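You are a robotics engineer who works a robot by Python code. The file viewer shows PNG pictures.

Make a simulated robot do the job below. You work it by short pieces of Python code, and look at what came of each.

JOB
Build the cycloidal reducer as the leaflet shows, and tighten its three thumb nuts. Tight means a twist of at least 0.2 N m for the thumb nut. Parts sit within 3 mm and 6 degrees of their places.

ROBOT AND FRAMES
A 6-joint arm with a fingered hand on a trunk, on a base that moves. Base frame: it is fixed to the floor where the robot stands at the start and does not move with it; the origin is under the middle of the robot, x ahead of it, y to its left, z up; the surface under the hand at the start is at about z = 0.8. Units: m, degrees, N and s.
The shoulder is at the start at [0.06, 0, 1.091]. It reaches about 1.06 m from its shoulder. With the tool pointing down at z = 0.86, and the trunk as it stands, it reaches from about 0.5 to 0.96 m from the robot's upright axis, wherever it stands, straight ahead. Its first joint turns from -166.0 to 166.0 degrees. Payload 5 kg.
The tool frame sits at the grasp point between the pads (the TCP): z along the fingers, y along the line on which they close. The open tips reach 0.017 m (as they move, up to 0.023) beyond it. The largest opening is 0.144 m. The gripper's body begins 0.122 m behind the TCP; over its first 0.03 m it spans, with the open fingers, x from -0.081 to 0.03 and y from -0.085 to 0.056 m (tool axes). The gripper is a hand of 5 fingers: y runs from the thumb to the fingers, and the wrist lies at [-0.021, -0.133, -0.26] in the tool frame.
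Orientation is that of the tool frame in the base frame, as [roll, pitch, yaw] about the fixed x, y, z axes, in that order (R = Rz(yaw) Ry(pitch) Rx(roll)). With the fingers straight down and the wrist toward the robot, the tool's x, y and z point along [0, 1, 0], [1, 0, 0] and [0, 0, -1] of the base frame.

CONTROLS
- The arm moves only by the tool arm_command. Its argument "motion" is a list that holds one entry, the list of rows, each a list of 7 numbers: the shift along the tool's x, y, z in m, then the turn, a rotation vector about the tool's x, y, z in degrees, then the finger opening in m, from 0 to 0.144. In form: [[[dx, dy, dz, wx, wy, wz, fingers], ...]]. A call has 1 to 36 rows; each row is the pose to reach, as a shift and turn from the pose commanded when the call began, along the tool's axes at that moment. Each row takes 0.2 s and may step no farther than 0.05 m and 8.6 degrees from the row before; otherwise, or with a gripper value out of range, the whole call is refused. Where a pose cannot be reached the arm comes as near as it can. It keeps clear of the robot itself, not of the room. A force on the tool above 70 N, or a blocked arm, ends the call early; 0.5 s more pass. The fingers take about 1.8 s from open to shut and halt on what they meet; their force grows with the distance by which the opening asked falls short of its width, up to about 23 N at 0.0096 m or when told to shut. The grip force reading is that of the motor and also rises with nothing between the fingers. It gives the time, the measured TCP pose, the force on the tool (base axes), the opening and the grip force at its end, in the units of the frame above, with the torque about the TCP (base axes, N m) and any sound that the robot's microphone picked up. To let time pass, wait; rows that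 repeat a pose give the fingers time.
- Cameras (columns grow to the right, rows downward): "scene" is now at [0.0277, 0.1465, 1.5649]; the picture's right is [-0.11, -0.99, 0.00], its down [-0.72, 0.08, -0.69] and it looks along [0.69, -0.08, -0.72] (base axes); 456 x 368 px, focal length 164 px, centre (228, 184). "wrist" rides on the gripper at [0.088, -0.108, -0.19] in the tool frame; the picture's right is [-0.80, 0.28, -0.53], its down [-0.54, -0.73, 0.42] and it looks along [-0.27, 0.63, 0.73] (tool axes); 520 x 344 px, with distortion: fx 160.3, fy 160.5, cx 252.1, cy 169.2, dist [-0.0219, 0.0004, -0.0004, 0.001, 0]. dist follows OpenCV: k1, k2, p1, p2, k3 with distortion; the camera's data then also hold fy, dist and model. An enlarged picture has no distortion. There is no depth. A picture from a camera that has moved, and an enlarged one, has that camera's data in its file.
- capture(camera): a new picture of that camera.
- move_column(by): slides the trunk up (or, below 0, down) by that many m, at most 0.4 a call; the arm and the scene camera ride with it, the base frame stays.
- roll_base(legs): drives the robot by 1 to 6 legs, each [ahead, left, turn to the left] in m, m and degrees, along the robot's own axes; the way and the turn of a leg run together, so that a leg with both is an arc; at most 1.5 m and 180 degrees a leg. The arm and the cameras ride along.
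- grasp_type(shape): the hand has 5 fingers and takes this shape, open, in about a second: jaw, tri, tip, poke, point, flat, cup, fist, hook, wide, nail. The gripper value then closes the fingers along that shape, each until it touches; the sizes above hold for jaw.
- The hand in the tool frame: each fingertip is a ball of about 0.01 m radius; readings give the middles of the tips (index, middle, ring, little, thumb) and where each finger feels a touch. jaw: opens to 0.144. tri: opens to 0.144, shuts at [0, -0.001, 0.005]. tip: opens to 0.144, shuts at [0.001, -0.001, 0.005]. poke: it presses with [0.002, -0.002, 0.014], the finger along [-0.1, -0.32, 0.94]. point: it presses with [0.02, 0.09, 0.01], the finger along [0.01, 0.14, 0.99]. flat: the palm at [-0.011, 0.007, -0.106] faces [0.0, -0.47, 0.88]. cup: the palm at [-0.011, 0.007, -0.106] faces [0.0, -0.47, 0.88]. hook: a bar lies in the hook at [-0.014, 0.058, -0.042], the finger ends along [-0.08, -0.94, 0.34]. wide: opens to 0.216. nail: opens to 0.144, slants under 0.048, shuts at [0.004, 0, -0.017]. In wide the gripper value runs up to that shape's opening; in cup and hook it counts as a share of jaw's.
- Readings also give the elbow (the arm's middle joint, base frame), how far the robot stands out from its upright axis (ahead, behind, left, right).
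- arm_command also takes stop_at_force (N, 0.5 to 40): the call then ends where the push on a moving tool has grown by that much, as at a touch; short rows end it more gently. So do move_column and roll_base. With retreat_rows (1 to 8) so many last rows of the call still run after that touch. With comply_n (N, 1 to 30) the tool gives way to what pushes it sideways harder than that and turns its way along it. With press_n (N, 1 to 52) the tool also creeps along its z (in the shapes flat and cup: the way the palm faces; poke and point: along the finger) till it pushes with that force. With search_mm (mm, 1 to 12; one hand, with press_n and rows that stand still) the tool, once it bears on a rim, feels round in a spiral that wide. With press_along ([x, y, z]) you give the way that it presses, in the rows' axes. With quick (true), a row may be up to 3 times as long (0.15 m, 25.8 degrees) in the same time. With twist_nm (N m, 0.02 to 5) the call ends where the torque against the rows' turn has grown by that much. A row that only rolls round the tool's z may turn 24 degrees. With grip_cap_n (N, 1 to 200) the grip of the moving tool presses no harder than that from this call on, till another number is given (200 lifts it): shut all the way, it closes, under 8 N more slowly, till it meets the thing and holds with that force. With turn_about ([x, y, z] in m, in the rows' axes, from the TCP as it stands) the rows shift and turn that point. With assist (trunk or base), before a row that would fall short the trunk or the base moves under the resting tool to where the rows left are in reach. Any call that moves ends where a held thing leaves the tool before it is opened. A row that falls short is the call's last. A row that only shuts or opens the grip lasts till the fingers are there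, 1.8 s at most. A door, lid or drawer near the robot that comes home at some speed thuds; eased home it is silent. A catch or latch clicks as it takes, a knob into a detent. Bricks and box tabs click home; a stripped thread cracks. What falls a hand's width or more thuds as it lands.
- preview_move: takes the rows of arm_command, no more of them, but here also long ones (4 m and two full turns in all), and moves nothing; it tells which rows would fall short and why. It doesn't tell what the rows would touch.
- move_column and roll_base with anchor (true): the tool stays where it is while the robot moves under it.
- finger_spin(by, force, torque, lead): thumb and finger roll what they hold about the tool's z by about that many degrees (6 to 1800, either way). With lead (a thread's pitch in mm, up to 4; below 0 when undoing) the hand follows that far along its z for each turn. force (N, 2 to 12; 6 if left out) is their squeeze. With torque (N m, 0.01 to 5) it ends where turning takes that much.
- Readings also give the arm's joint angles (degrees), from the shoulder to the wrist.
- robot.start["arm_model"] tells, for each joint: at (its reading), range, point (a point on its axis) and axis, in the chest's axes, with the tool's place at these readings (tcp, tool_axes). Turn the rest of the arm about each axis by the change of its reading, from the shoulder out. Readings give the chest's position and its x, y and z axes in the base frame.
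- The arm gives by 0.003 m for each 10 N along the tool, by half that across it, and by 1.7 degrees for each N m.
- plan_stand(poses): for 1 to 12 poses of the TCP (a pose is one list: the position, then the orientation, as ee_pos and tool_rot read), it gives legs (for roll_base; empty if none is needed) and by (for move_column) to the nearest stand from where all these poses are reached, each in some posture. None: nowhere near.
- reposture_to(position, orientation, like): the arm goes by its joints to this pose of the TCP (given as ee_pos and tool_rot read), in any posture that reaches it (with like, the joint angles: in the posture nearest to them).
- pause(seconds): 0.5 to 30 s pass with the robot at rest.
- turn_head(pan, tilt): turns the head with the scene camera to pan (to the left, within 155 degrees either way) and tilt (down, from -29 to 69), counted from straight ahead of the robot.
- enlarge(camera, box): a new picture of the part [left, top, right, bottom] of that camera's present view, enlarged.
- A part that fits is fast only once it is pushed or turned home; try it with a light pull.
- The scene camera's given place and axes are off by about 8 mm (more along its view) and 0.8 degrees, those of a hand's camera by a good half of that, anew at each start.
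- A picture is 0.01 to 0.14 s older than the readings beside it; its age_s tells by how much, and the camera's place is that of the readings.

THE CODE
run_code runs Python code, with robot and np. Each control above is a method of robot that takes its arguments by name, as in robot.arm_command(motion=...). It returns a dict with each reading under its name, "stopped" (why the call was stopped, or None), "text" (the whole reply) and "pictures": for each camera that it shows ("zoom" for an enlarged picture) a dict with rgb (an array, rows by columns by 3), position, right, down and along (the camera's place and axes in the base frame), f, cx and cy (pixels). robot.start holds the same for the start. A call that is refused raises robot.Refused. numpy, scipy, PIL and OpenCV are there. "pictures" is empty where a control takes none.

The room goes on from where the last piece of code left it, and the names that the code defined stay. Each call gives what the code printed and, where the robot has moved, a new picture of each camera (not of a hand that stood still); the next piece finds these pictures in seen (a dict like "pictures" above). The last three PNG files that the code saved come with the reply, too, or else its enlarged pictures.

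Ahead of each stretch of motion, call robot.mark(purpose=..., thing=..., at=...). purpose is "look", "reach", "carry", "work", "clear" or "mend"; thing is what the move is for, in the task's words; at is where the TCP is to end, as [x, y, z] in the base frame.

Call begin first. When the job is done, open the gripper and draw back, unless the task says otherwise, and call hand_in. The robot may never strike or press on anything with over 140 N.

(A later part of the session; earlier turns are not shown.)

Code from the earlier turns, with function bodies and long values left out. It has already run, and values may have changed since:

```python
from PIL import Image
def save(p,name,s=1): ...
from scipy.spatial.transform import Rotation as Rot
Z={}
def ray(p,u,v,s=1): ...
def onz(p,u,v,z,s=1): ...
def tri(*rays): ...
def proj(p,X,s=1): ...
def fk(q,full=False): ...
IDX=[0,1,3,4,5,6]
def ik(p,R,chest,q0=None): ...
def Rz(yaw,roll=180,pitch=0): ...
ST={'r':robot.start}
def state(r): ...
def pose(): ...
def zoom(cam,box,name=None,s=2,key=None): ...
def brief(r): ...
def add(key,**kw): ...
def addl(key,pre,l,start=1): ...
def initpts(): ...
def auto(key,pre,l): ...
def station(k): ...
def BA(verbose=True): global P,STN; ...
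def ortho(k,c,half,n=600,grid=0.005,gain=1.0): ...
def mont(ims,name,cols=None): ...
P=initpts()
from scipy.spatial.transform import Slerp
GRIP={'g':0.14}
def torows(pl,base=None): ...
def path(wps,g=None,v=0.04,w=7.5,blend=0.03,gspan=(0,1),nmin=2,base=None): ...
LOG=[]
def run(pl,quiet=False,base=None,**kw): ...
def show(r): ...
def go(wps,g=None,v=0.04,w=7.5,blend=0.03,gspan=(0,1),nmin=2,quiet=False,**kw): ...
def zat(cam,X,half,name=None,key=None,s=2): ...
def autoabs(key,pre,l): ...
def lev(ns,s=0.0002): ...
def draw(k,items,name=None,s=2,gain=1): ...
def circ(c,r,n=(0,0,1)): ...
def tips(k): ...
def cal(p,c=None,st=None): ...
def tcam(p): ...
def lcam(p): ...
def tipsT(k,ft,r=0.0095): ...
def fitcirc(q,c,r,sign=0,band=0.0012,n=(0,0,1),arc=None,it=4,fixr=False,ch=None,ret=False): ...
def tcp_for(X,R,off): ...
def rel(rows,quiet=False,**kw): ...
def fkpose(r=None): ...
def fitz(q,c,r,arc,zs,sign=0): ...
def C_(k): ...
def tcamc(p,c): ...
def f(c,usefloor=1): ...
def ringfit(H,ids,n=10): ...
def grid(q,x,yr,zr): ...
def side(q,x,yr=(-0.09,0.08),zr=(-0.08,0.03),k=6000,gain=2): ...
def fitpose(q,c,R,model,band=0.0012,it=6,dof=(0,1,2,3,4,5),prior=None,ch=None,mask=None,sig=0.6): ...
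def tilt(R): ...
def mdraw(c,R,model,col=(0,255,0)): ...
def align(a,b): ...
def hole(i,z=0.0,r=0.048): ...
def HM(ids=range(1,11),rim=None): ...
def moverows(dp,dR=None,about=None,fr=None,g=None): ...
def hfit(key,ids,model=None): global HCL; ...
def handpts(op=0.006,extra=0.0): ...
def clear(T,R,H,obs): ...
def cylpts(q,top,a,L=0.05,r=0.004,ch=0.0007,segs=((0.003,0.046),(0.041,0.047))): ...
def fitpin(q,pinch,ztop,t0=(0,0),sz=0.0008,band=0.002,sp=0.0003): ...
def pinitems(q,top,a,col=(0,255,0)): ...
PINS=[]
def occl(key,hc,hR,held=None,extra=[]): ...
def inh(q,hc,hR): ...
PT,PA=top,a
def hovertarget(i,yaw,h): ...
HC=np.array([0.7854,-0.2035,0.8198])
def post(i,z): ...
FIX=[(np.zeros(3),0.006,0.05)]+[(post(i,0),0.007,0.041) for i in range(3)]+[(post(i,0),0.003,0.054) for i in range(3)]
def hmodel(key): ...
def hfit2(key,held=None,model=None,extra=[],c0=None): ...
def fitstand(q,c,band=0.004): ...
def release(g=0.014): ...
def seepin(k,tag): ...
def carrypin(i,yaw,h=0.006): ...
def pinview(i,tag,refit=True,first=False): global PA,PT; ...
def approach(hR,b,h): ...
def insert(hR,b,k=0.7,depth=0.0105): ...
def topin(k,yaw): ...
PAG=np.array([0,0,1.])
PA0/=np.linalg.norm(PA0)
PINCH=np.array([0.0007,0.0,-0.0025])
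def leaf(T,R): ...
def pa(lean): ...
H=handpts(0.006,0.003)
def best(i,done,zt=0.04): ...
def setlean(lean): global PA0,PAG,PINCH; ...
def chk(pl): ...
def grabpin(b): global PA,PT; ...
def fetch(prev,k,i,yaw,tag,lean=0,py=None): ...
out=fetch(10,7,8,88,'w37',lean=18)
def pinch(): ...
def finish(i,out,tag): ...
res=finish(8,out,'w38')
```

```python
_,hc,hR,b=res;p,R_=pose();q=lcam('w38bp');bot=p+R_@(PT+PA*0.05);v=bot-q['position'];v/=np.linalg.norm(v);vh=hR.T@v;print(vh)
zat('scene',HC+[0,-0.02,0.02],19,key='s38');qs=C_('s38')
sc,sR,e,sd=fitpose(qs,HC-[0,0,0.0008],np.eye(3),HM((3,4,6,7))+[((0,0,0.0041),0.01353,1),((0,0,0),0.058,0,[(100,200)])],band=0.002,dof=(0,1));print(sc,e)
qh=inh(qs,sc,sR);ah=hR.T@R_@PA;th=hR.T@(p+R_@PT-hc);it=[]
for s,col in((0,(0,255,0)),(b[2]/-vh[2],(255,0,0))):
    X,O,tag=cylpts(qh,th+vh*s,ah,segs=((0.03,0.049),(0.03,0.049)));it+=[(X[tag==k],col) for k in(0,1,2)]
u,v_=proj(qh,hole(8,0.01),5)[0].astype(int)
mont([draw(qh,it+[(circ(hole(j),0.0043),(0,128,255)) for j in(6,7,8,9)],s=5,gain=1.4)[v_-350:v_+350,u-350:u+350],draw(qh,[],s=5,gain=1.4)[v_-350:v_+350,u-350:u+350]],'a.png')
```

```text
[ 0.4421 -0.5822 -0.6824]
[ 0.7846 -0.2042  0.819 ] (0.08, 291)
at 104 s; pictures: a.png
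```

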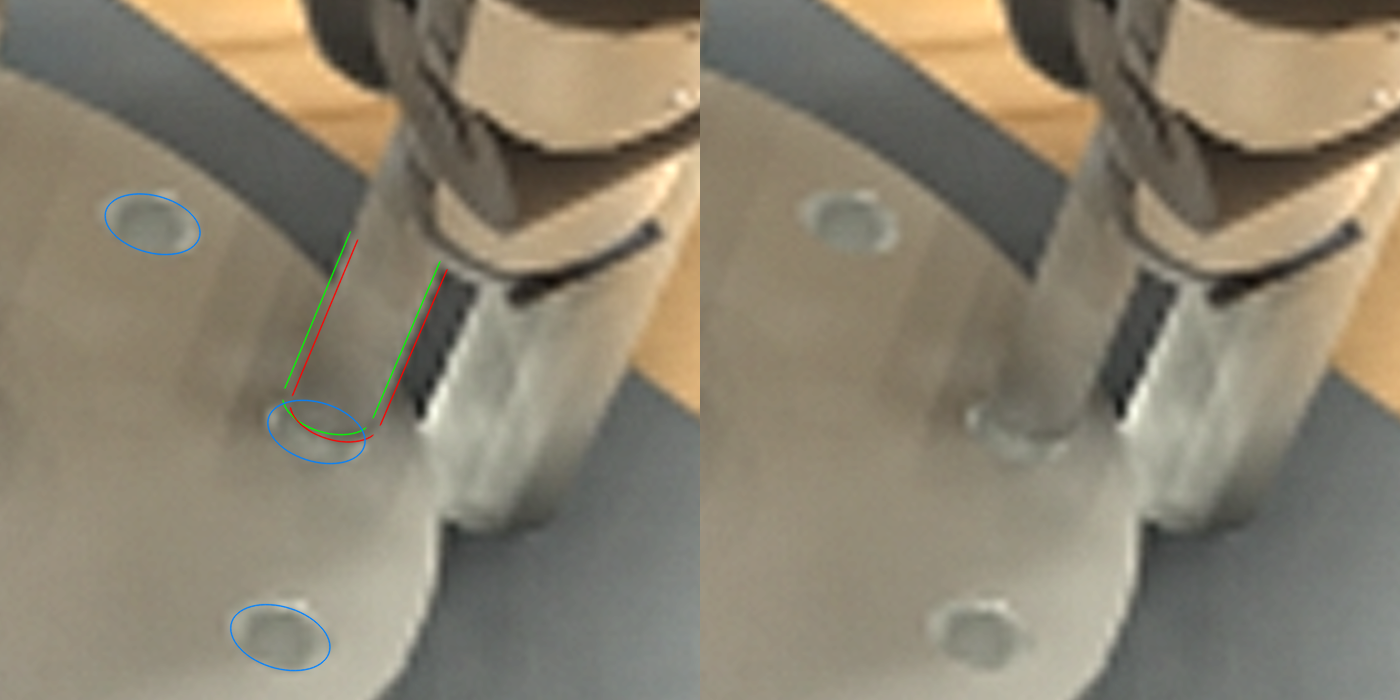

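```python
PL=0.0516
cylpts.__defaults__=(PL,0.004,0.0007,((0.003,0.047),(0.042,0.0485)))
def hovertarget(i,yaw,h):
    Rp=Rz(yaw)@align(PA,[0,0,1]);return tcp_for(HC+hole(i,h),Rp,PT+PA*PL),Rp
def approach(hR,b,h):
    p,R_=pose();lat=-hR@np.array([b[0],b[1],0]);ax=hR[:,2];d=b[2]-h;dR=align(-R_@PA,ax)
    return run(moverows([lat*0.7-ax*d*0.4,lat-ax*d] if d>0 else [lat*0.2-ax*d,lat-ax*d],dR,p+R_@(PT+PA*PL),[0.65,1]),quiet=True)
def pinview(i,tag,refit=True,first=False):
    global PT,PA
    p,R_=pose();zat('wrist',(HC+HC+hole(i,0))/2,62,key=tag+'h');zat('wrist',p+R_@(PT+PA*0.028),30,key=tag+'p')
    if refit:
        top,a,e=fitpin(tcam(Z[tag+'p']),pinch(),PT[2],PA[:2]/PA[2],sz=0.0006 if first else 0.0004,band=0.0025 if first else 0.0012,sp=0.0004);print('pin',top,top+a*PL,np.degrees(a[:2]).round(1),e);PT,PA=top,a
    held=[(p+R_@(PT+PA*t),0.0055) for t in np.linspace(0,PL,12)]
    hc,hR=hfit2(tag+'h',held);b=hR.T@(p+R_@(PT+PA*PL)-hc)-hole(i);print('pin end from hole (mm)',(b*1000).round(2),'tilt',tilt(hR.T@R_@align([0,0,1],PA)).round(1))
    q=lcam(tag+'p');im1=draw(q,pinitems(q,p+R_@PT,R_@PA)+mdraw(hc,hR,[(hole(i),0.0043,0)],(255,0,0)),gain=1.2)
    im2=draw(lcam(tag+'h'),mdraw(hc,hR,hmodel(tag+'h'),(255,0,0))+mdraw(hc,hR,[(hole(j,0.04),0.004,0) for j in PINS]),gain=1.1)
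    mont([im1[:,130:830],im2[:,170:870]],'a.png');return hc,hR,b
def insert(hR,b,k=0.8,depth=0.012):
    lat=-k*hR@np.array([b[0],b[1],0]);ax=hR[:,2];z0=pose()[0][2]
    zs=[b[2]-0.0015]+list(b[2]+np.array([0.0,0.0016,0.0036,0.006,0.0085,0.0105,depth,depth+0.0015]))
    r=run(moverows([lat-ax*z for z in zs]),stop_at_force=2.5);d=z0-r['ee_pos'][2]-b[2];print('depth mm',round(d*1000,1));return d
PT=np.array([-0.0018,0.0006,-0.0025]);PA=pa(15.8)
out=pinview(8,'w39',first=True)
```

```text
pin [-0.0016  0.0003 -0.0033] [ 0.0154 -0.0029  0.0453] [18.8 -3.5] [0.1, 0.02, 0.06, 0.09]
housing [ 0.786  -0.2045  0.819 ] [-0.02  0.06 -0.11] (0.071, 477) sd z 0.09
pin end from hole (mm) [ 1.19 -1.73  0.58] tilt [ 0.8 -1.2]
at 104 s; pictures: a.png
```

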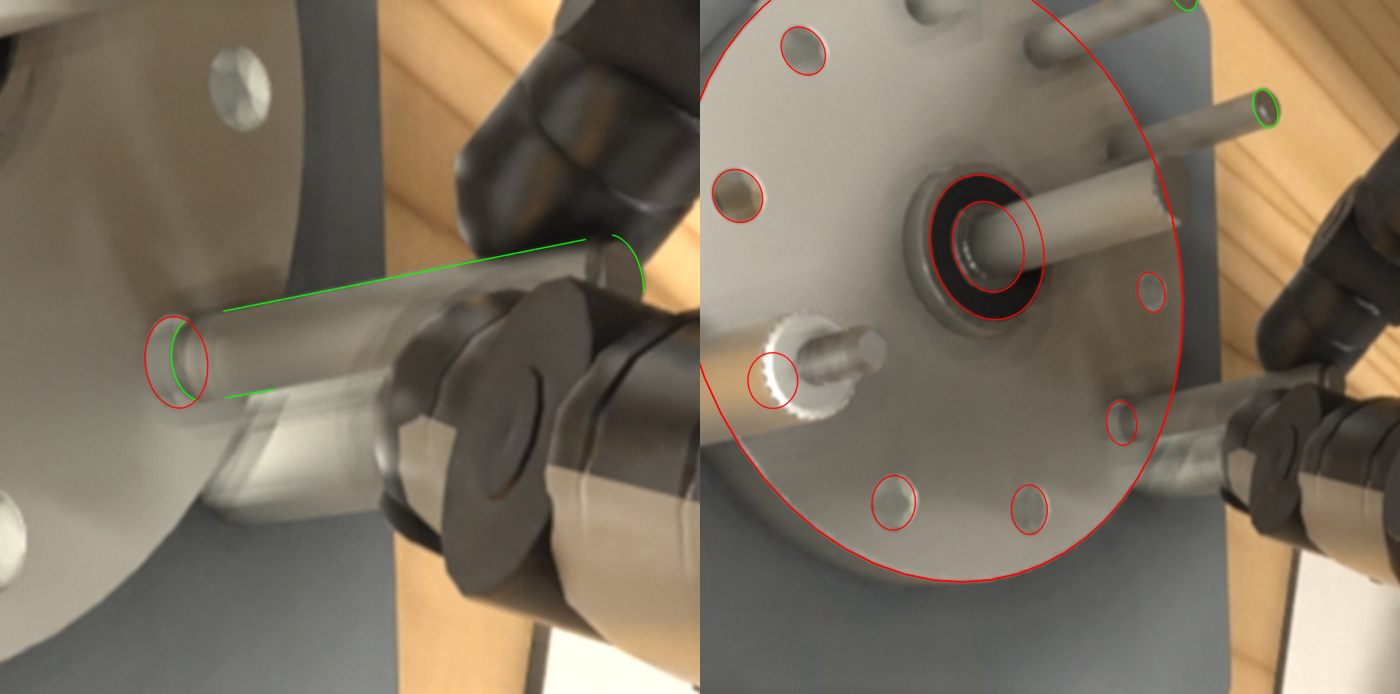

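```python
hc,hR,b=out;lat=-hR@np.array([0.00135,-0.00195,0]);ax=hR[:,2];p,R_=pose();dR=align(-R_@PA,ax)
r=run(moverows([lat*0.5+ax*0.001,lat+ax*0.001]+[lat-ax*z for z in(0.0,0.0015,0.003,0.005,0.0075,0.010,0.012,0.0135)],dR,p+R_@(PT+PA*PL),[0.5,1]),stop_at_force=2.5)
out=pinview(8,'w40',refit=False)
```

```text
t: 106.4 | ee_pos: [0.7769, -0.2501, 0.8543] | tool_rot: [176.1, 19.4, 87.3] | contact_force: [-0.8, -0.4, 1.5] | moment: [0.01, -0.02, -0.01] | opening: 0.0046 | grasp_force: 12.3 | touch: [[0.002, 0.0029, 0.0044], -, -, -, [0.001, -0.0049, 0.005]] | joint angles: [28.2, 16.2, 0.0, 105.1, 8.6, 16.7, -48.2] | joints allow a turn about the tool's z of: [0.0, 0.0]
   index [0.0018 0.0102 0.0044] thumb [-0.0001 -0.0126  0.0035] mid [ 0.0008 -0.0012  0.004 ]
housing [ 0.7854 -0.2037  0.818 ] [ 0.23  0.19 -0.06] (0.064, 475) sd z 0.09
pin end from hole (mm) [  0.65   0.07 -11.47] tilt [ 0.3 -0.4]
at 106 s; pictures: scene, wrist, a.png
```

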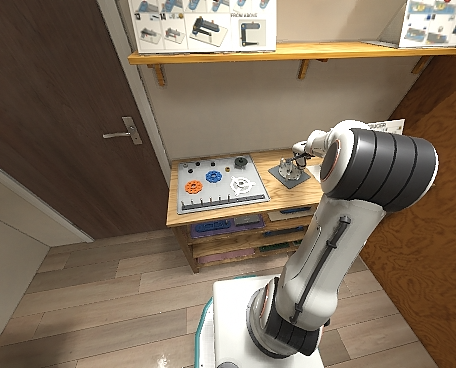

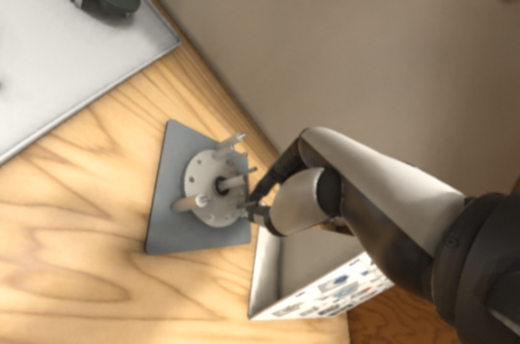

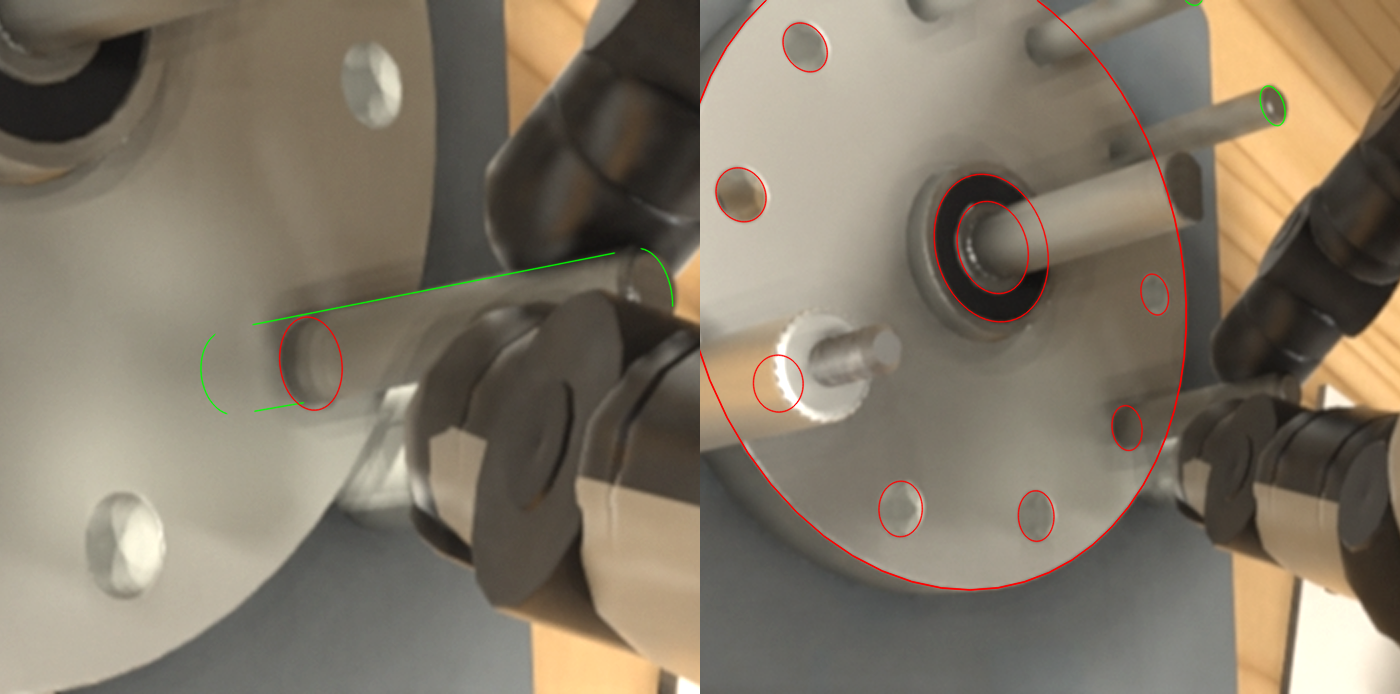

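```python
def pa(lean): 
    a=np.array([np.tan(np.radians(lean+0.9)),-0.064,1]);return a/np.linalg.norm(a)
out=fetch(8,6,9,55,'w41',lean=12,py=62)
```

```text
n 15 end [-28.  -2. 126. -64.  63.  64.   0.] j4max 126.0 j6min 17.0 step 15.0 leaflet 33
pin top in tool [-4.31  1.12 -1.76] map error [-0.6 -1.5  0.3]
t: 112.8 | ee_pos: [0.624, 0.1513, 0.8544] | tool_rot: [179.8, 12.0, 62.1] | contact_force: [0.2, 0.3, -0.2] | moment: [-0.01, -0.04, -0.04] | opening: 0.0073 | grasp_force: 12.1 | touch: [[0.0025, 0.0041, 0.0044], -, -, -, [0.0012, -0.0039, 0.0026]] | joint angles: [-28.3, -2.9, 0.0, 126.3, -64.6, 62.6, 63.6] | joints allow a turn about the tool's z of: [170.0, -40.0]
   index [0.0022 0.0108 0.0049] thumb [-0.0009 -0.0116  0.0028] mid [ 0.0007 -0.0004  0.0039]
n 16 end [ 20.  22.  93. -48.  38.  28.   0.] j4max 126.0 j6min 38.0 step 6.0 leaflet 24
t: 116.5 | ee_pos: [0.8064, -0.247, 0.8744] | tool_rot: [176.8, 12.6, 54.9] | contact_force: [0.0, 0.2, 0.0] | moment: [0.0, 0.02, -0.01] | opening: 0.0059 | grasp_force: 5.7 | touch: [[0.0022, 0.0044, 0.0047], -, -, -, [0.0012, -0.0043, 0.0042]] | joint angles: [20.4, 22.1, 0.0, 92.9, -46.8, 37.8, 26.2] | joints allow a turn about the tool's z of: [100.0, -10.0]
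   index [0.0012 0.0111 0.0054] thumb [ 0.0003 -0.0135  0.0041] mid [ 0.0007 -0.0012  0.0048]
pin [ 0.0005  0.0007 -0.0026] [ 0.0118 -0.0024  0.0477] [12.5 -3.4] [0.03, 0.04, 0.01, 0.09]
housing [ 0.7858 -0.203   0.8197] [ 0.37 -0.14 -0.07] (0.041, 447) sd z 0.11
pin end from hole (mm) [0.96 0.19 5.8 ] tilt [-0.4 -0.2]
at 116 s; pictures: scene, wrist, b.png, a.png
```

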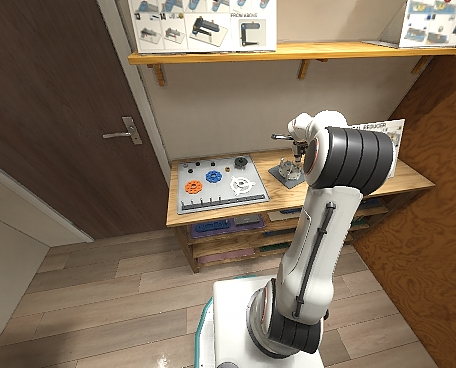

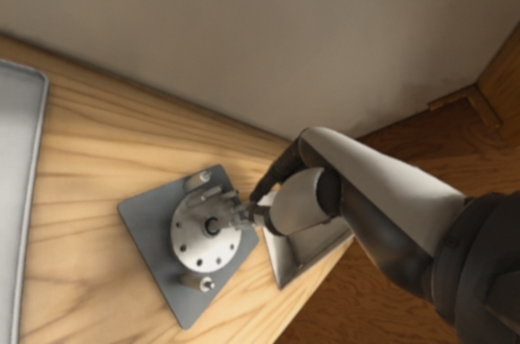

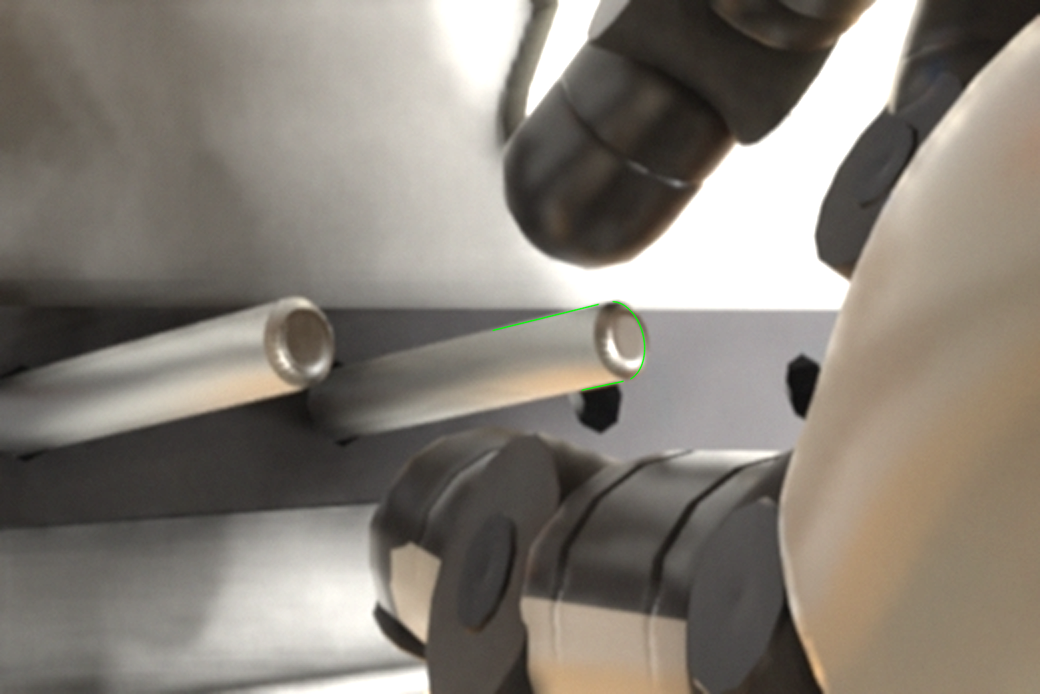

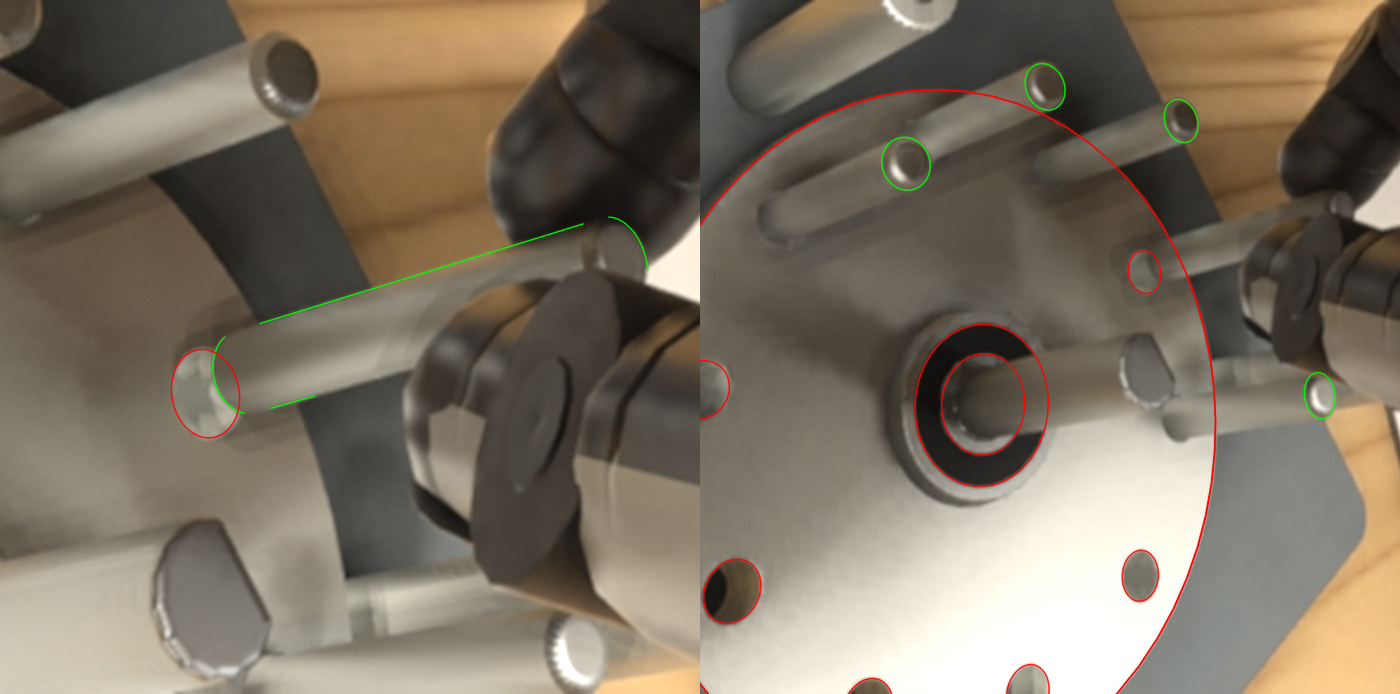

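```python
def insert(hR,b,k=0.85,depth=0.012):
    lat=-k*hR@np.array([b[0],b[1],0]);ax=hR[:,2];z0=pose()[0][2]
    zs=([b[2]-0.0035] if b[2]>0.0045 else [])+[b[2]-0.0015]+list(b[2]+np.array([0.0,0.0016,0.0036,0.006,0.0085,0.0105,depth,depth+0.001]))
    r=run(moverows([lat-ax*z for z in zs]),stop_at_force=2.5);d=z0-r['ee_pos'][2]-b[2];print('depth mm',round(d*1000,1));return d
res=finish(9,out,'w42')
```

```text
t: 118.9 | ee_pos: [0.8053, -0.2478, 0.8574] | tool_rot: [176.7, 12.8, 55.0] | contact_force: [0.1, -0.4, 1.6] | moment: [-0.03, -0.02, 0.0] | opening: 0.0035 | grasp_force: 7.2 | touch: [[0.0022, 0.0036, 0.0049], -, -, -, [0.0014, -0.004, 0.0035]] | joint angles: [20.5, 22.9, 0.0, 94.1, -48.4, 35.8, 29.2] | joints allow a turn about the tool's z of: [100.0, -10.0] | stopped in row 10: the force on the tool changed by as much as was asked; the commanded pose now lies on the row's line, as far along as the tool got
   index [0.0012 0.0111 0.0054] thumb [ 0.0003 -0.0135  0.0041] mid [ 0.0007 -0.0012  0.0048]
depth mm 11.2
housing [ 0.7851 -0.204   0.8189] [ 0.15 -0.07  0.03] (0.047, 388) sd z 0.13
pin end from hole (mm) [  0.45   0.13 -10.59] tilt [-0.3 -0.2]
at 119 s; pictures: scene, wrist, a.png
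```

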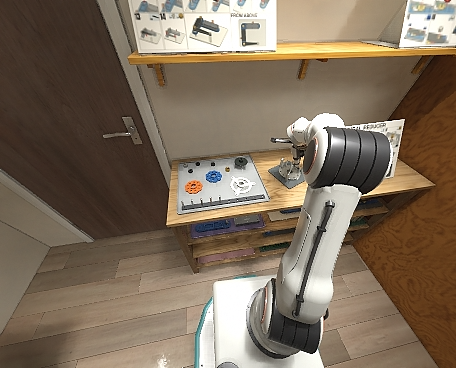

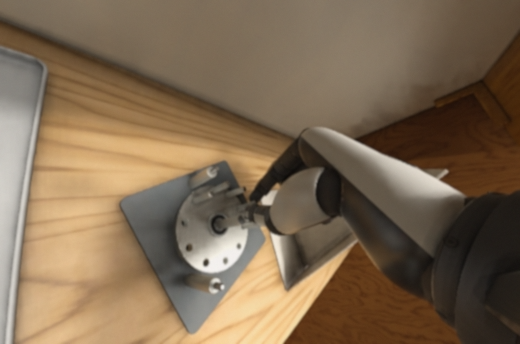

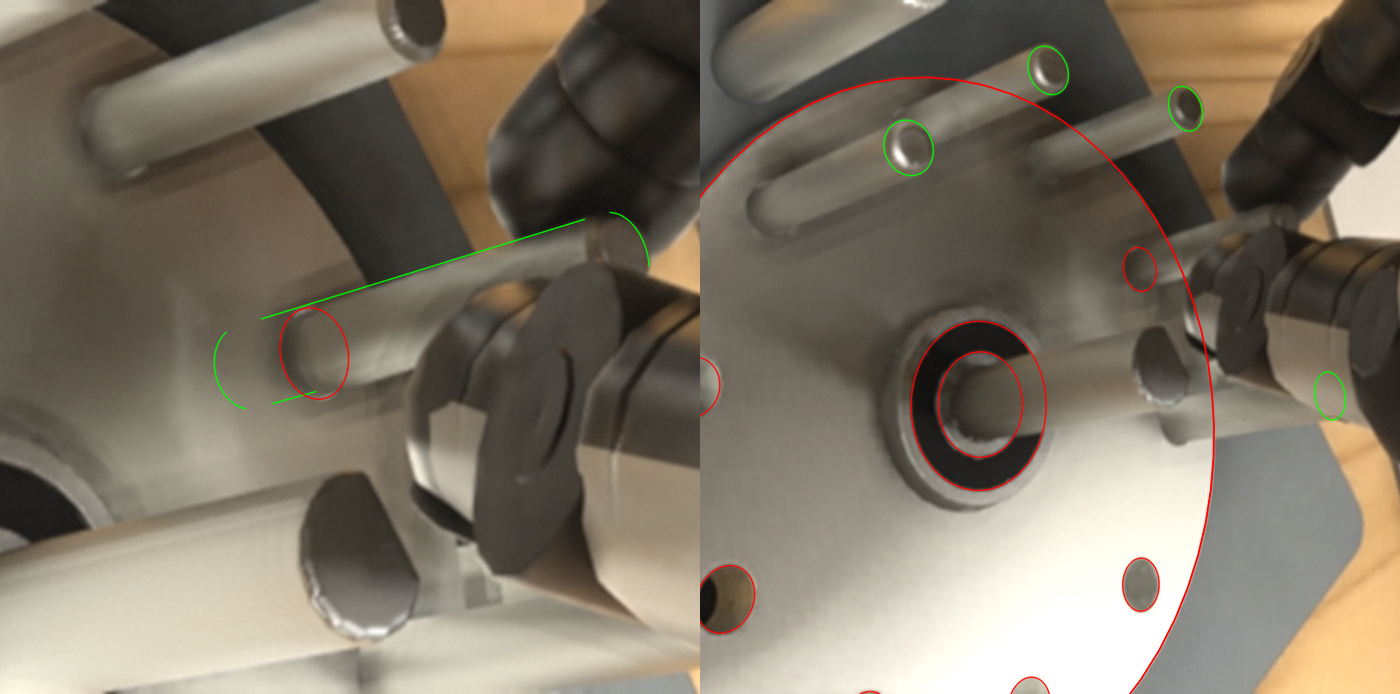

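```python
def onepin(prev,k,i,yaw,tag,lean=0,py=None):
    out=fetch(prev,k,i,yaw,tag,lean,py)
    if out is None: return None
    Image.open('a.png').save('b.png')
    if np.hypot(*out[2][:2])>0.006 or not 0.001<out[2][2]<0.010: print('check by eye');return out
    return finish(i,out,tag+'f')
res=onepin(9,5,7,100,'w43',lean=10)
```

```text
n 16 end [-24. -11. 134. -46.  31.  33.   0.] j4max 134.0 j6min 31.0 step 7.0 leaflet 31
pin top in tool [-1.34 -6.03 -5.21] map error [-1.6  0.5 -0.7]
pin not where expected
at 124 s; pictures: scene, wrist, b.png
```

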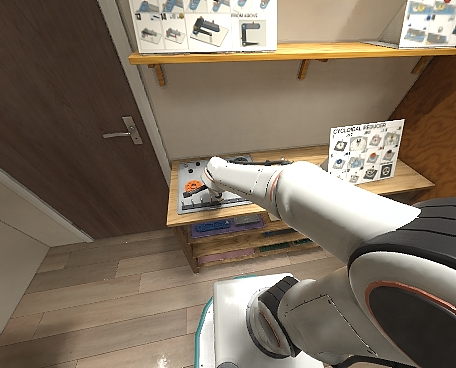

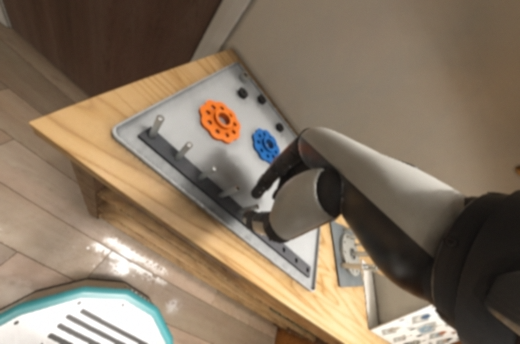

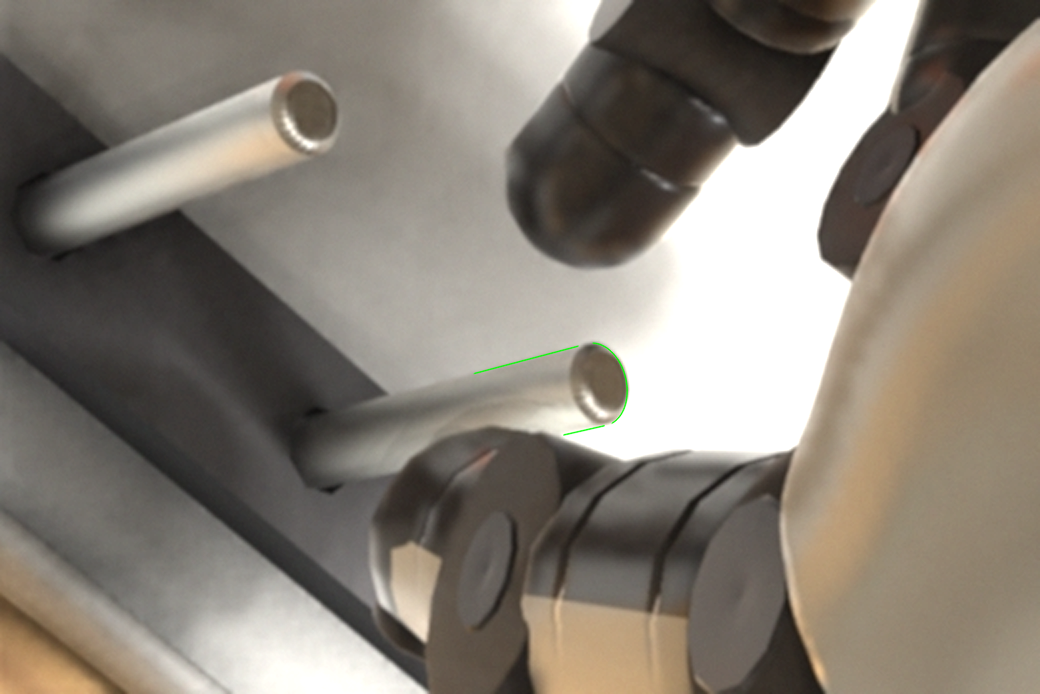

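```python
CMD={'p':pose()[0],'R':pose()[1],'n':1,'m':1}
def cmd(): return CMD['p'].copy(),CMD['R'].copy()
def track(rows,r,kw):
    p,R=cmd();pm,Rm=pose();last=np.array(rows[-1]);st=r.get('stopped')
    soft=any(k in kw for k in('comply_n','search_mm','twist_nm')) or (st and 'measured one' in r['text'])
    turn=st and np.ptp(np.array(rows)[min(1,len(rows)-1):,3:6],axis=0).max()>0.05
    pn=p+R@last[:3];Rn=R@Rot.from_rotvec(last[3:6],degrees=True).as_matrix()
    er=Rot.from_matrix(Rm@Rn.T).as_rotvec()
    if soft or turn: CMD['n']=0
    CMD['n']=min(CMD['n']+1,8);CMD['R']=Rot.from_rotvec(er/CMD['n']).as_matrix()@Rn
    long=np.linalg.norm(last[:3])>0.1
    CMD['m']=1 if soft else (2 if long else min(CMD['m']+1,4));e=pm-pn;CMD['p']=pn+e/CMD['m']
    if st or 'press_n' in kw: CMD['p'][2]=pm[2]
    if st and np.ptp(np.array(rows)[:,:2],axis=0).max()>0.006: CMD['p']=pm
    if long: print('   landed off by',(e*1000).round(1),np.degrees(er).round(2))
def rel(rows,quiet=False,**kw):
    rows=[[float(a) for a in r] for r in rows]
    r=state(robot.arm_command(motion=[rows],**kw));GRIP['g']=rows[-1][6];LOG.append(r['text']);track(rows,r,kw)
    if not quiet or r.get('stopped'): show(r)
    return r
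class PL_(list): base=None
_path=path
def path(wps,g=None,v=0.04,w=7.5,blend=0.03,gspan=(0,1),nmin=2,base=None):
    base=base or cmd();out=PL_(_path(wps,g,v,w,blend,gspan,nmin,base));out.base=base;return out
def run(pl,quiet=False,base=None,**kw): return rel(torows(pl,base or getattr(pl,'base',None)),quiet,**kw)
def topin(k,yaw):
    p,R_=cmd();Rg=Rz(yaw)@align(PAG,[0,0,1]);T=tcp_for(P[f'p{k}']*[1,1,0]+[-0.0007,-0.0003,0.856],Rg,PINCH)
    robot.mark(purpose='reach',thing='pin',at=list(T))
    up=np.array([p[0],p[1],0.914]);ov=np.array([T[0],T[1],0.908])
    pl=path([(p+[0,0,0.028],R_),(up+(ov-up)*0.04,R_),(ov,Rg),(T+[0,0,0.028],Rg),(T,Rg)],g=0.025,v=0.042,w=8,blend=0.022,gspan=(0.25,0.6));chk(pl);return run(pl,quiet=True)
def carrypin(i,yaw,h=0.006):
    T,Rp=hovertarget(i,yaw,h);p,R_=cmd()
    robot.mark(purpose='carry',thing='pin',at=list(T-[0,0,h+0.011]))
    zt=0.935;u=(T-p)*[1,1,0];u/=np.linalg.norm(u)
    pl=path([(p+[0,0,0.024],R_),(np.r_[p[:2],0.917]+u*0.012,R_),(np.r_[(p+0.55*(T-p))[:2],zt],Slerp([0,1],Rot.from_matrix([R_,Rp]))(0.6).as_matrix()),(np.r_[T[:2],zt],Rp),(T,Rp)],v=0.04,w=8,g=0,blend=0.02);chk(pl);return run(pl)
def grabpin(b):
    global PT,PA
    d=b-PINCH;da=d@PAG;dz=np.clip(da,-0.003,0.002);d=d-PAG*(da-dz)
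    r=rel([[d[0],d[1],d[2],0,0,0,0.016],[d[0],d[1],d[2],0,0,0,0.0]],grip_cap_n=12)
    PT=b-d+[0,0.0008,0];PA=PA0.copy();t=r.get('touch')
    return bool(t) and t[0] is not None and t[4] is not None and r['fingertips'][0][1]-r['fingertips'][4][1]>0.0195
b,im=seepin(5,'w43s')
if grabpin(b):
    carrypin(7,100,0.005);out=pinview(7,'w44',first=True);Image.open('a.png').save('b.png')
    if np.hypot(*out[2][:2])<0.006 and 0.001<out[2][2]<0.01: res=finish(7,out,'w44f')
```

```text
pin top in tool [-1.34 -6.03 -5.21] map error [-1.6  0.5 -0.7]
t: 126.5 | ee_pos: [0.6202, 0.195, 0.8556] | tool_rot: [-180.0, 10.1, 99.7] | contact_force: [-0.4, 0.5, -1.0] | moment: [-0.03, -0.01, 0.0] | opening: 0.0044 | grasp_force: 12.6 | touch: [[0.0003, 0.0048, 0.0046], -, -, -, [-0.0001, -0.0026, 0.0046]] | joint angles: [-24.1, -11.7, 0.0, 134.6, -46.5, 31.8, 32.7] | joints allow a turn about the tool's z of: [200.0, 0.0]
   index [0.0018 0.0134 0.005 ] thumb [-0.0001 -0.0106  0.0045] mid [0.0008 0.0014 0.0047]
n 16 end [ 35.  15. 103.  33.  37. -89.   0.] j4max 135.0 j6min 32.0 step 12.0 leaflet 24
   landed off by [-0.5  2.   4.4] [-0.23  0.02  0.04]
t: 130.9 | ee_pos: [0.7493, -0.2344, 0.8783] | tool_rot: [176.4, 11.1, 99.7] | contact_force: [-0.2, 0.2, 0.5] | moment: [0.0, 0.0, 0.05] | opening: 0.0049 | grasp_force: 12.1 | touch: [[-0.0003, 0.0066, 0.0047], -, -, -, [0.0003, -0.0022, 0.004]] | joint angles: [35.3, 14.4, 0.0, 102.9, 31.9, 37.8, -88.6] | joints allow a turn about the tool's z of: [20.0, -80.0]
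   index [0.0018 0.0134 0.005 ] thumb [ 0.0001 -0.0105  0.0039] mid [0.0009 0.0014 0.0044]
pin [-0.0012  0.002  -0.0025] [ 0.0092 -0.0013  0.048 ] [11.6 -3.7] [0.05, 0.04, 0.08, 0.13]
housing [ 0.7849 -0.2036  0.8196] [-0.1   0.22 -0.22] (0.067, 429) sd z 0.14
pin end from hole (mm) [1.07 2.06 9.66] tilt [-0.1  0.6]
pin [-0.001   0.0023 -0.0024] [ 0.0088 -0.001   0.0482] [10.9 -3.6] [0.05, 0.02, 0.04, 0.11]
housing [ 0.7846 -0.2039  0.8205] [ 0.07  0.15 -0.15] (0.075, 391) sd z 0.15
pin end from hole (mm) [ 0.4  -0.18  0.36] tilt [-0.  -0.6]
t: 134.1 | ee_pos: [0.7469, -0.2382, 0.858] | tool_rot: [176.5, 11.4, 99.8] | contact_force: [-0.4, 0.8, 0.2] | moment: [0.0, 0.0, -0.02] | opening: 0.0049 | grasp_force: 12.3 | touch: [[0.0002, 0.0057, 0.0056], -, -, -, [-0.0008, -0.0015, 0.0045]] | joint angles: [35.5, 15.6, 0.0, 104.4, 35.2, 35.4, -91.6] | joints allow a turn about the tool's z of: [20.0, -80.0] | stopped in row 9: the force on the tool changed by as much as was asked; the commanded pose now lies on the row's line, as far along as the tool got
   index [0.0018 0.0134 0.005 ] thumb [ 0.0001 -0.0105  0.0039] mid [0.0009 0.0014 0.0044]
depth mm 11.4
housing [ 0.7849 -0.204   0.8196] [ 0.17  0.06 -0.16] (0.076, 386) sd z 0.14
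pin end from hole (mm) [ -0.91  -1.93 -10.43] tilt [-0.  -0.6]
at 134 s; pictures: scene, wrist, b.png, a.png
```

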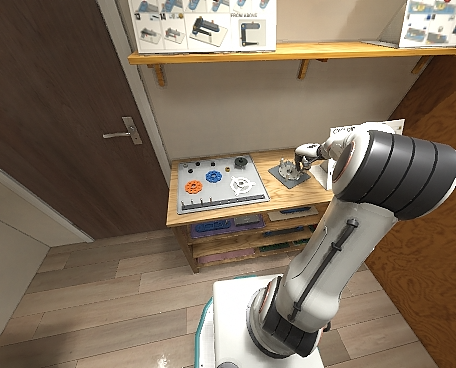

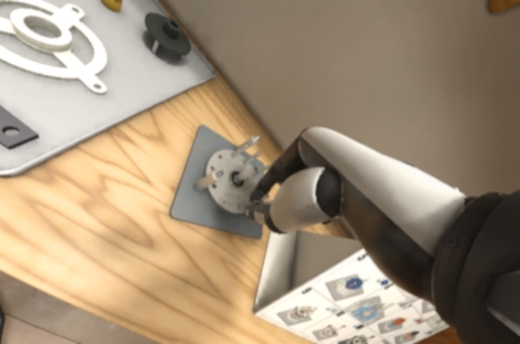

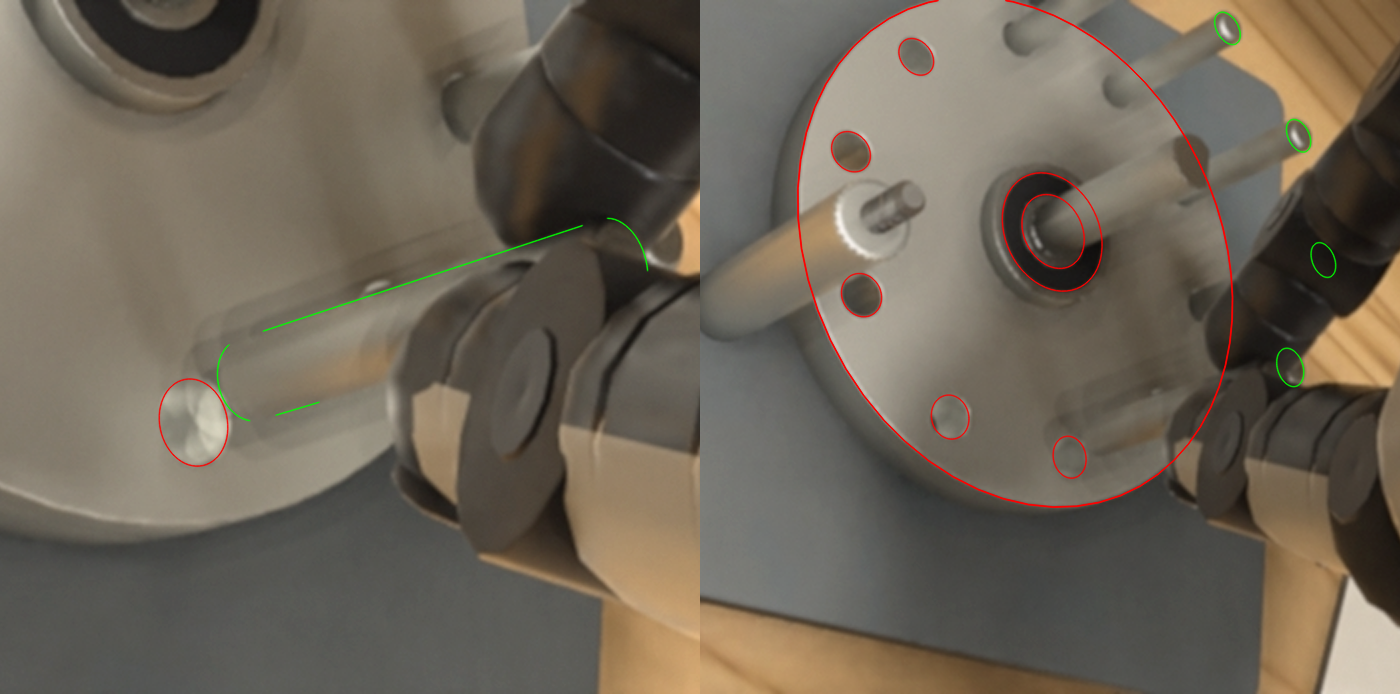

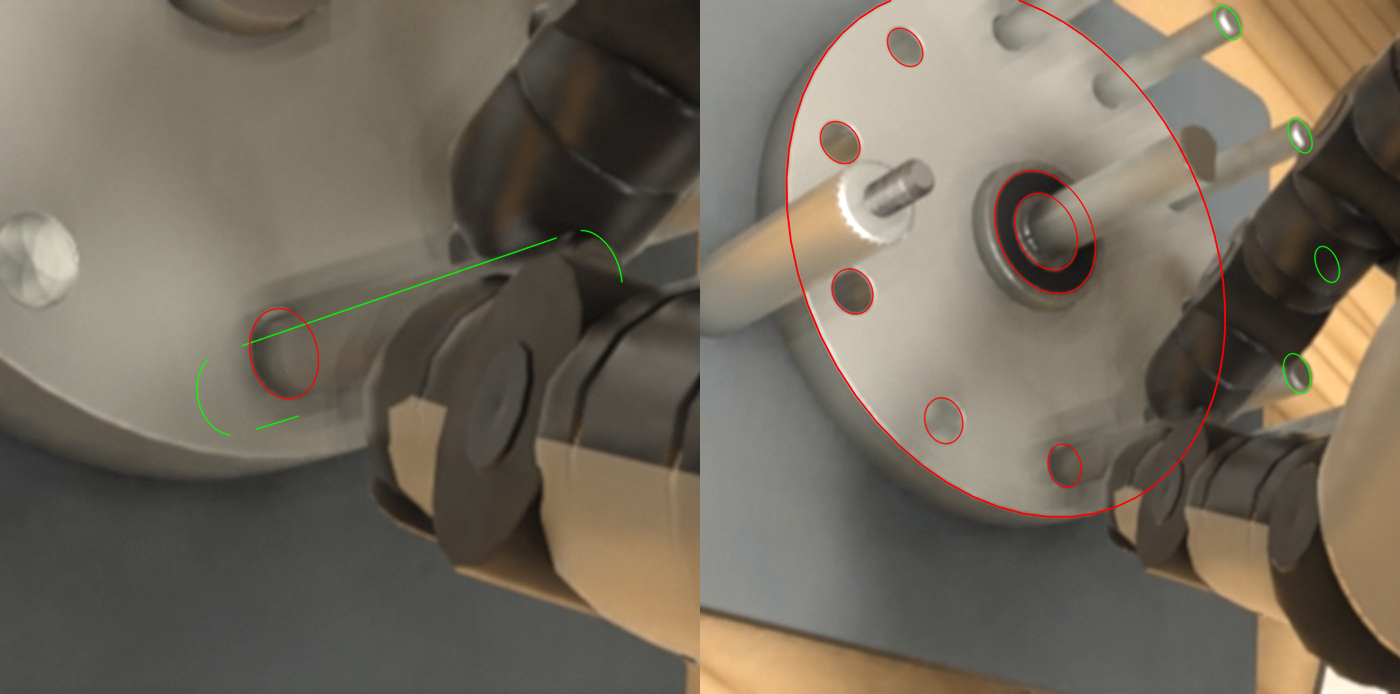

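```python
def fetch(prev,k,i,yaw,tag,lean=0,py=None):
    if prev not in PINS: release(0.013);PINS.append(prev)
    setlean(lean)
    r=topin(k,py or float(np.clip(yaw,58,112)));b,im1=seepin(k,tag+'s');Image.fromarray(im1).save('b.png')
    if np.hypot(*(b-PINCH)[:2])>0.007: print('pin not where expected');return None
    if not grabpin(b): print('no grip');return None
    carrypin(i,yaw,0.006);return pinview(i,tag,first=True)
def onepin(prev,k,i,yaw,tag,lean=0,py=None):
    out=fetch(prev,k,i,yaw,tag,lean,py)
    if out is None: return None
    Image.open('a.png').save('b.png')
    if np.hypot(*out[2][:2])>0.006 or not 0.001<out[2][2]<0.012: print('check by eye');return out
    return finish(i,out,tag+'f')
def finish(i,out,tag):
    hc,hR,b=out
    if np.hypot(b[0],b[1])>0.001 or b[2]<0.001:
        approach(hR,b,0.003);hc,hR,b=pinview(i,tag+'a')
    if np.hypot(b[0],b[1])<0.0018:
        d=insert(hR,b,k=0.8);return (d,)+pinview(i,tag+'b',refit=False)
    return (None,hc,hR,b)
res=onepin(7,4,5,123,'w45',lean=0,py=112)
```

```text
n 16 end [-18. -11. 134.   1.  23. -15.   0.] j4max 134.0 j6min 23.0 step 8.0 leaflet 29
   landed off by [-0.3 -0.7 -0.2] [-0.19 -0.07 -0.1 ]
pin top in tool [ 0.72 -0.37 -3.25] map error [-1.4 -1.1  0.5]
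t: 141.7 | ee_pos: [0.6188, 0.2345, 0.8533] | tool_rot: [179.9, 0.2, 111.9] | contact_force: [0.4, 0.0, 0.2] | moment: [0.0, -0.01, 0.01] | opening: 0.0039 | grasp_force: 12.3 | touch: [[0.0027, 0.0032, 0.0062], -, -, -, [0.0011, -0.0042, 0.0034]] | joint angles: [-18.2, -10.7, 0.0, 133.9, 0.4, 22.9, -14.7] | joints allow a turn about the tool's z of: [0.0, 0.0]
   index [0.0017 0.0107 0.006 ] thumb [-0.0003 -0.0133  0.004 ] mid [ 0.0007 -0.0013  0.005 ]
n 16 end [  37.   22.   92.   27.   68. -112.    0.] j4max 134.0 j6min 23.0 step 14.0 leaflet 47
   landed off by [-1.3 -3.8 -0.6] [-0.06 -0.09 -0.27]
t: 146.1 | ee_pos: [0.7418, -0.1853, 0.8743] | tool_rot: [176.3, 1.0, 122.7] | contact_force: [0.3, 0.8, -0.4] | moment: [-0.05, 0.05, 0.01] | opening: 0.0016 | grasp_force: 12.2 | touch: [[0.0016, 0.0038, 0.0062], -, -, -, [0.0016, -0.0041, 0.0052]] | joint angles: [37.4, 22.0, 0.0, 92.8, 27.3, 67.9, -112.1] | joints allow a turn about the tool's z of: [50.0, -60.0]
   index [0.0017 0.0107 0.006 ] thumb [ 0.0005 -0.0124  0.0039] mid [ 0.0011 -0.0009  0.0049]
pin [ 0.0007  0.0001 -0.0041] [ 0.0011 -0.0029  0.0475] [ 0.4 -3.3] [0.08, 0.1, 0.01, 0.12]
housing [ 0.7838 -0.205   0.8192] [ 0.12 -0.   -0.19] (0.051, 134) sd z 0.29
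pin end from hole (mm) [ 0.06 -3.06  7.51] tilt [ 0.6 -0.4]
pin [ 0.0008 -0.0001 -0.0041] [ 0.0012 -0.0029  0.0474] [ 0.4 -3.1] [0.08, 0.08, 0.07, 0.15]
housing [ 0.7835 -0.2054  0.821 ] [-0.08 -1.03 -0.13] (0.037, 111) sd z 0.59
pin end from hole (mm) [1.03 2.08 2.8 ] tilt [-0.7  0.3]
at 147 s; pictures: scene, wrist, b.png, a.png
```

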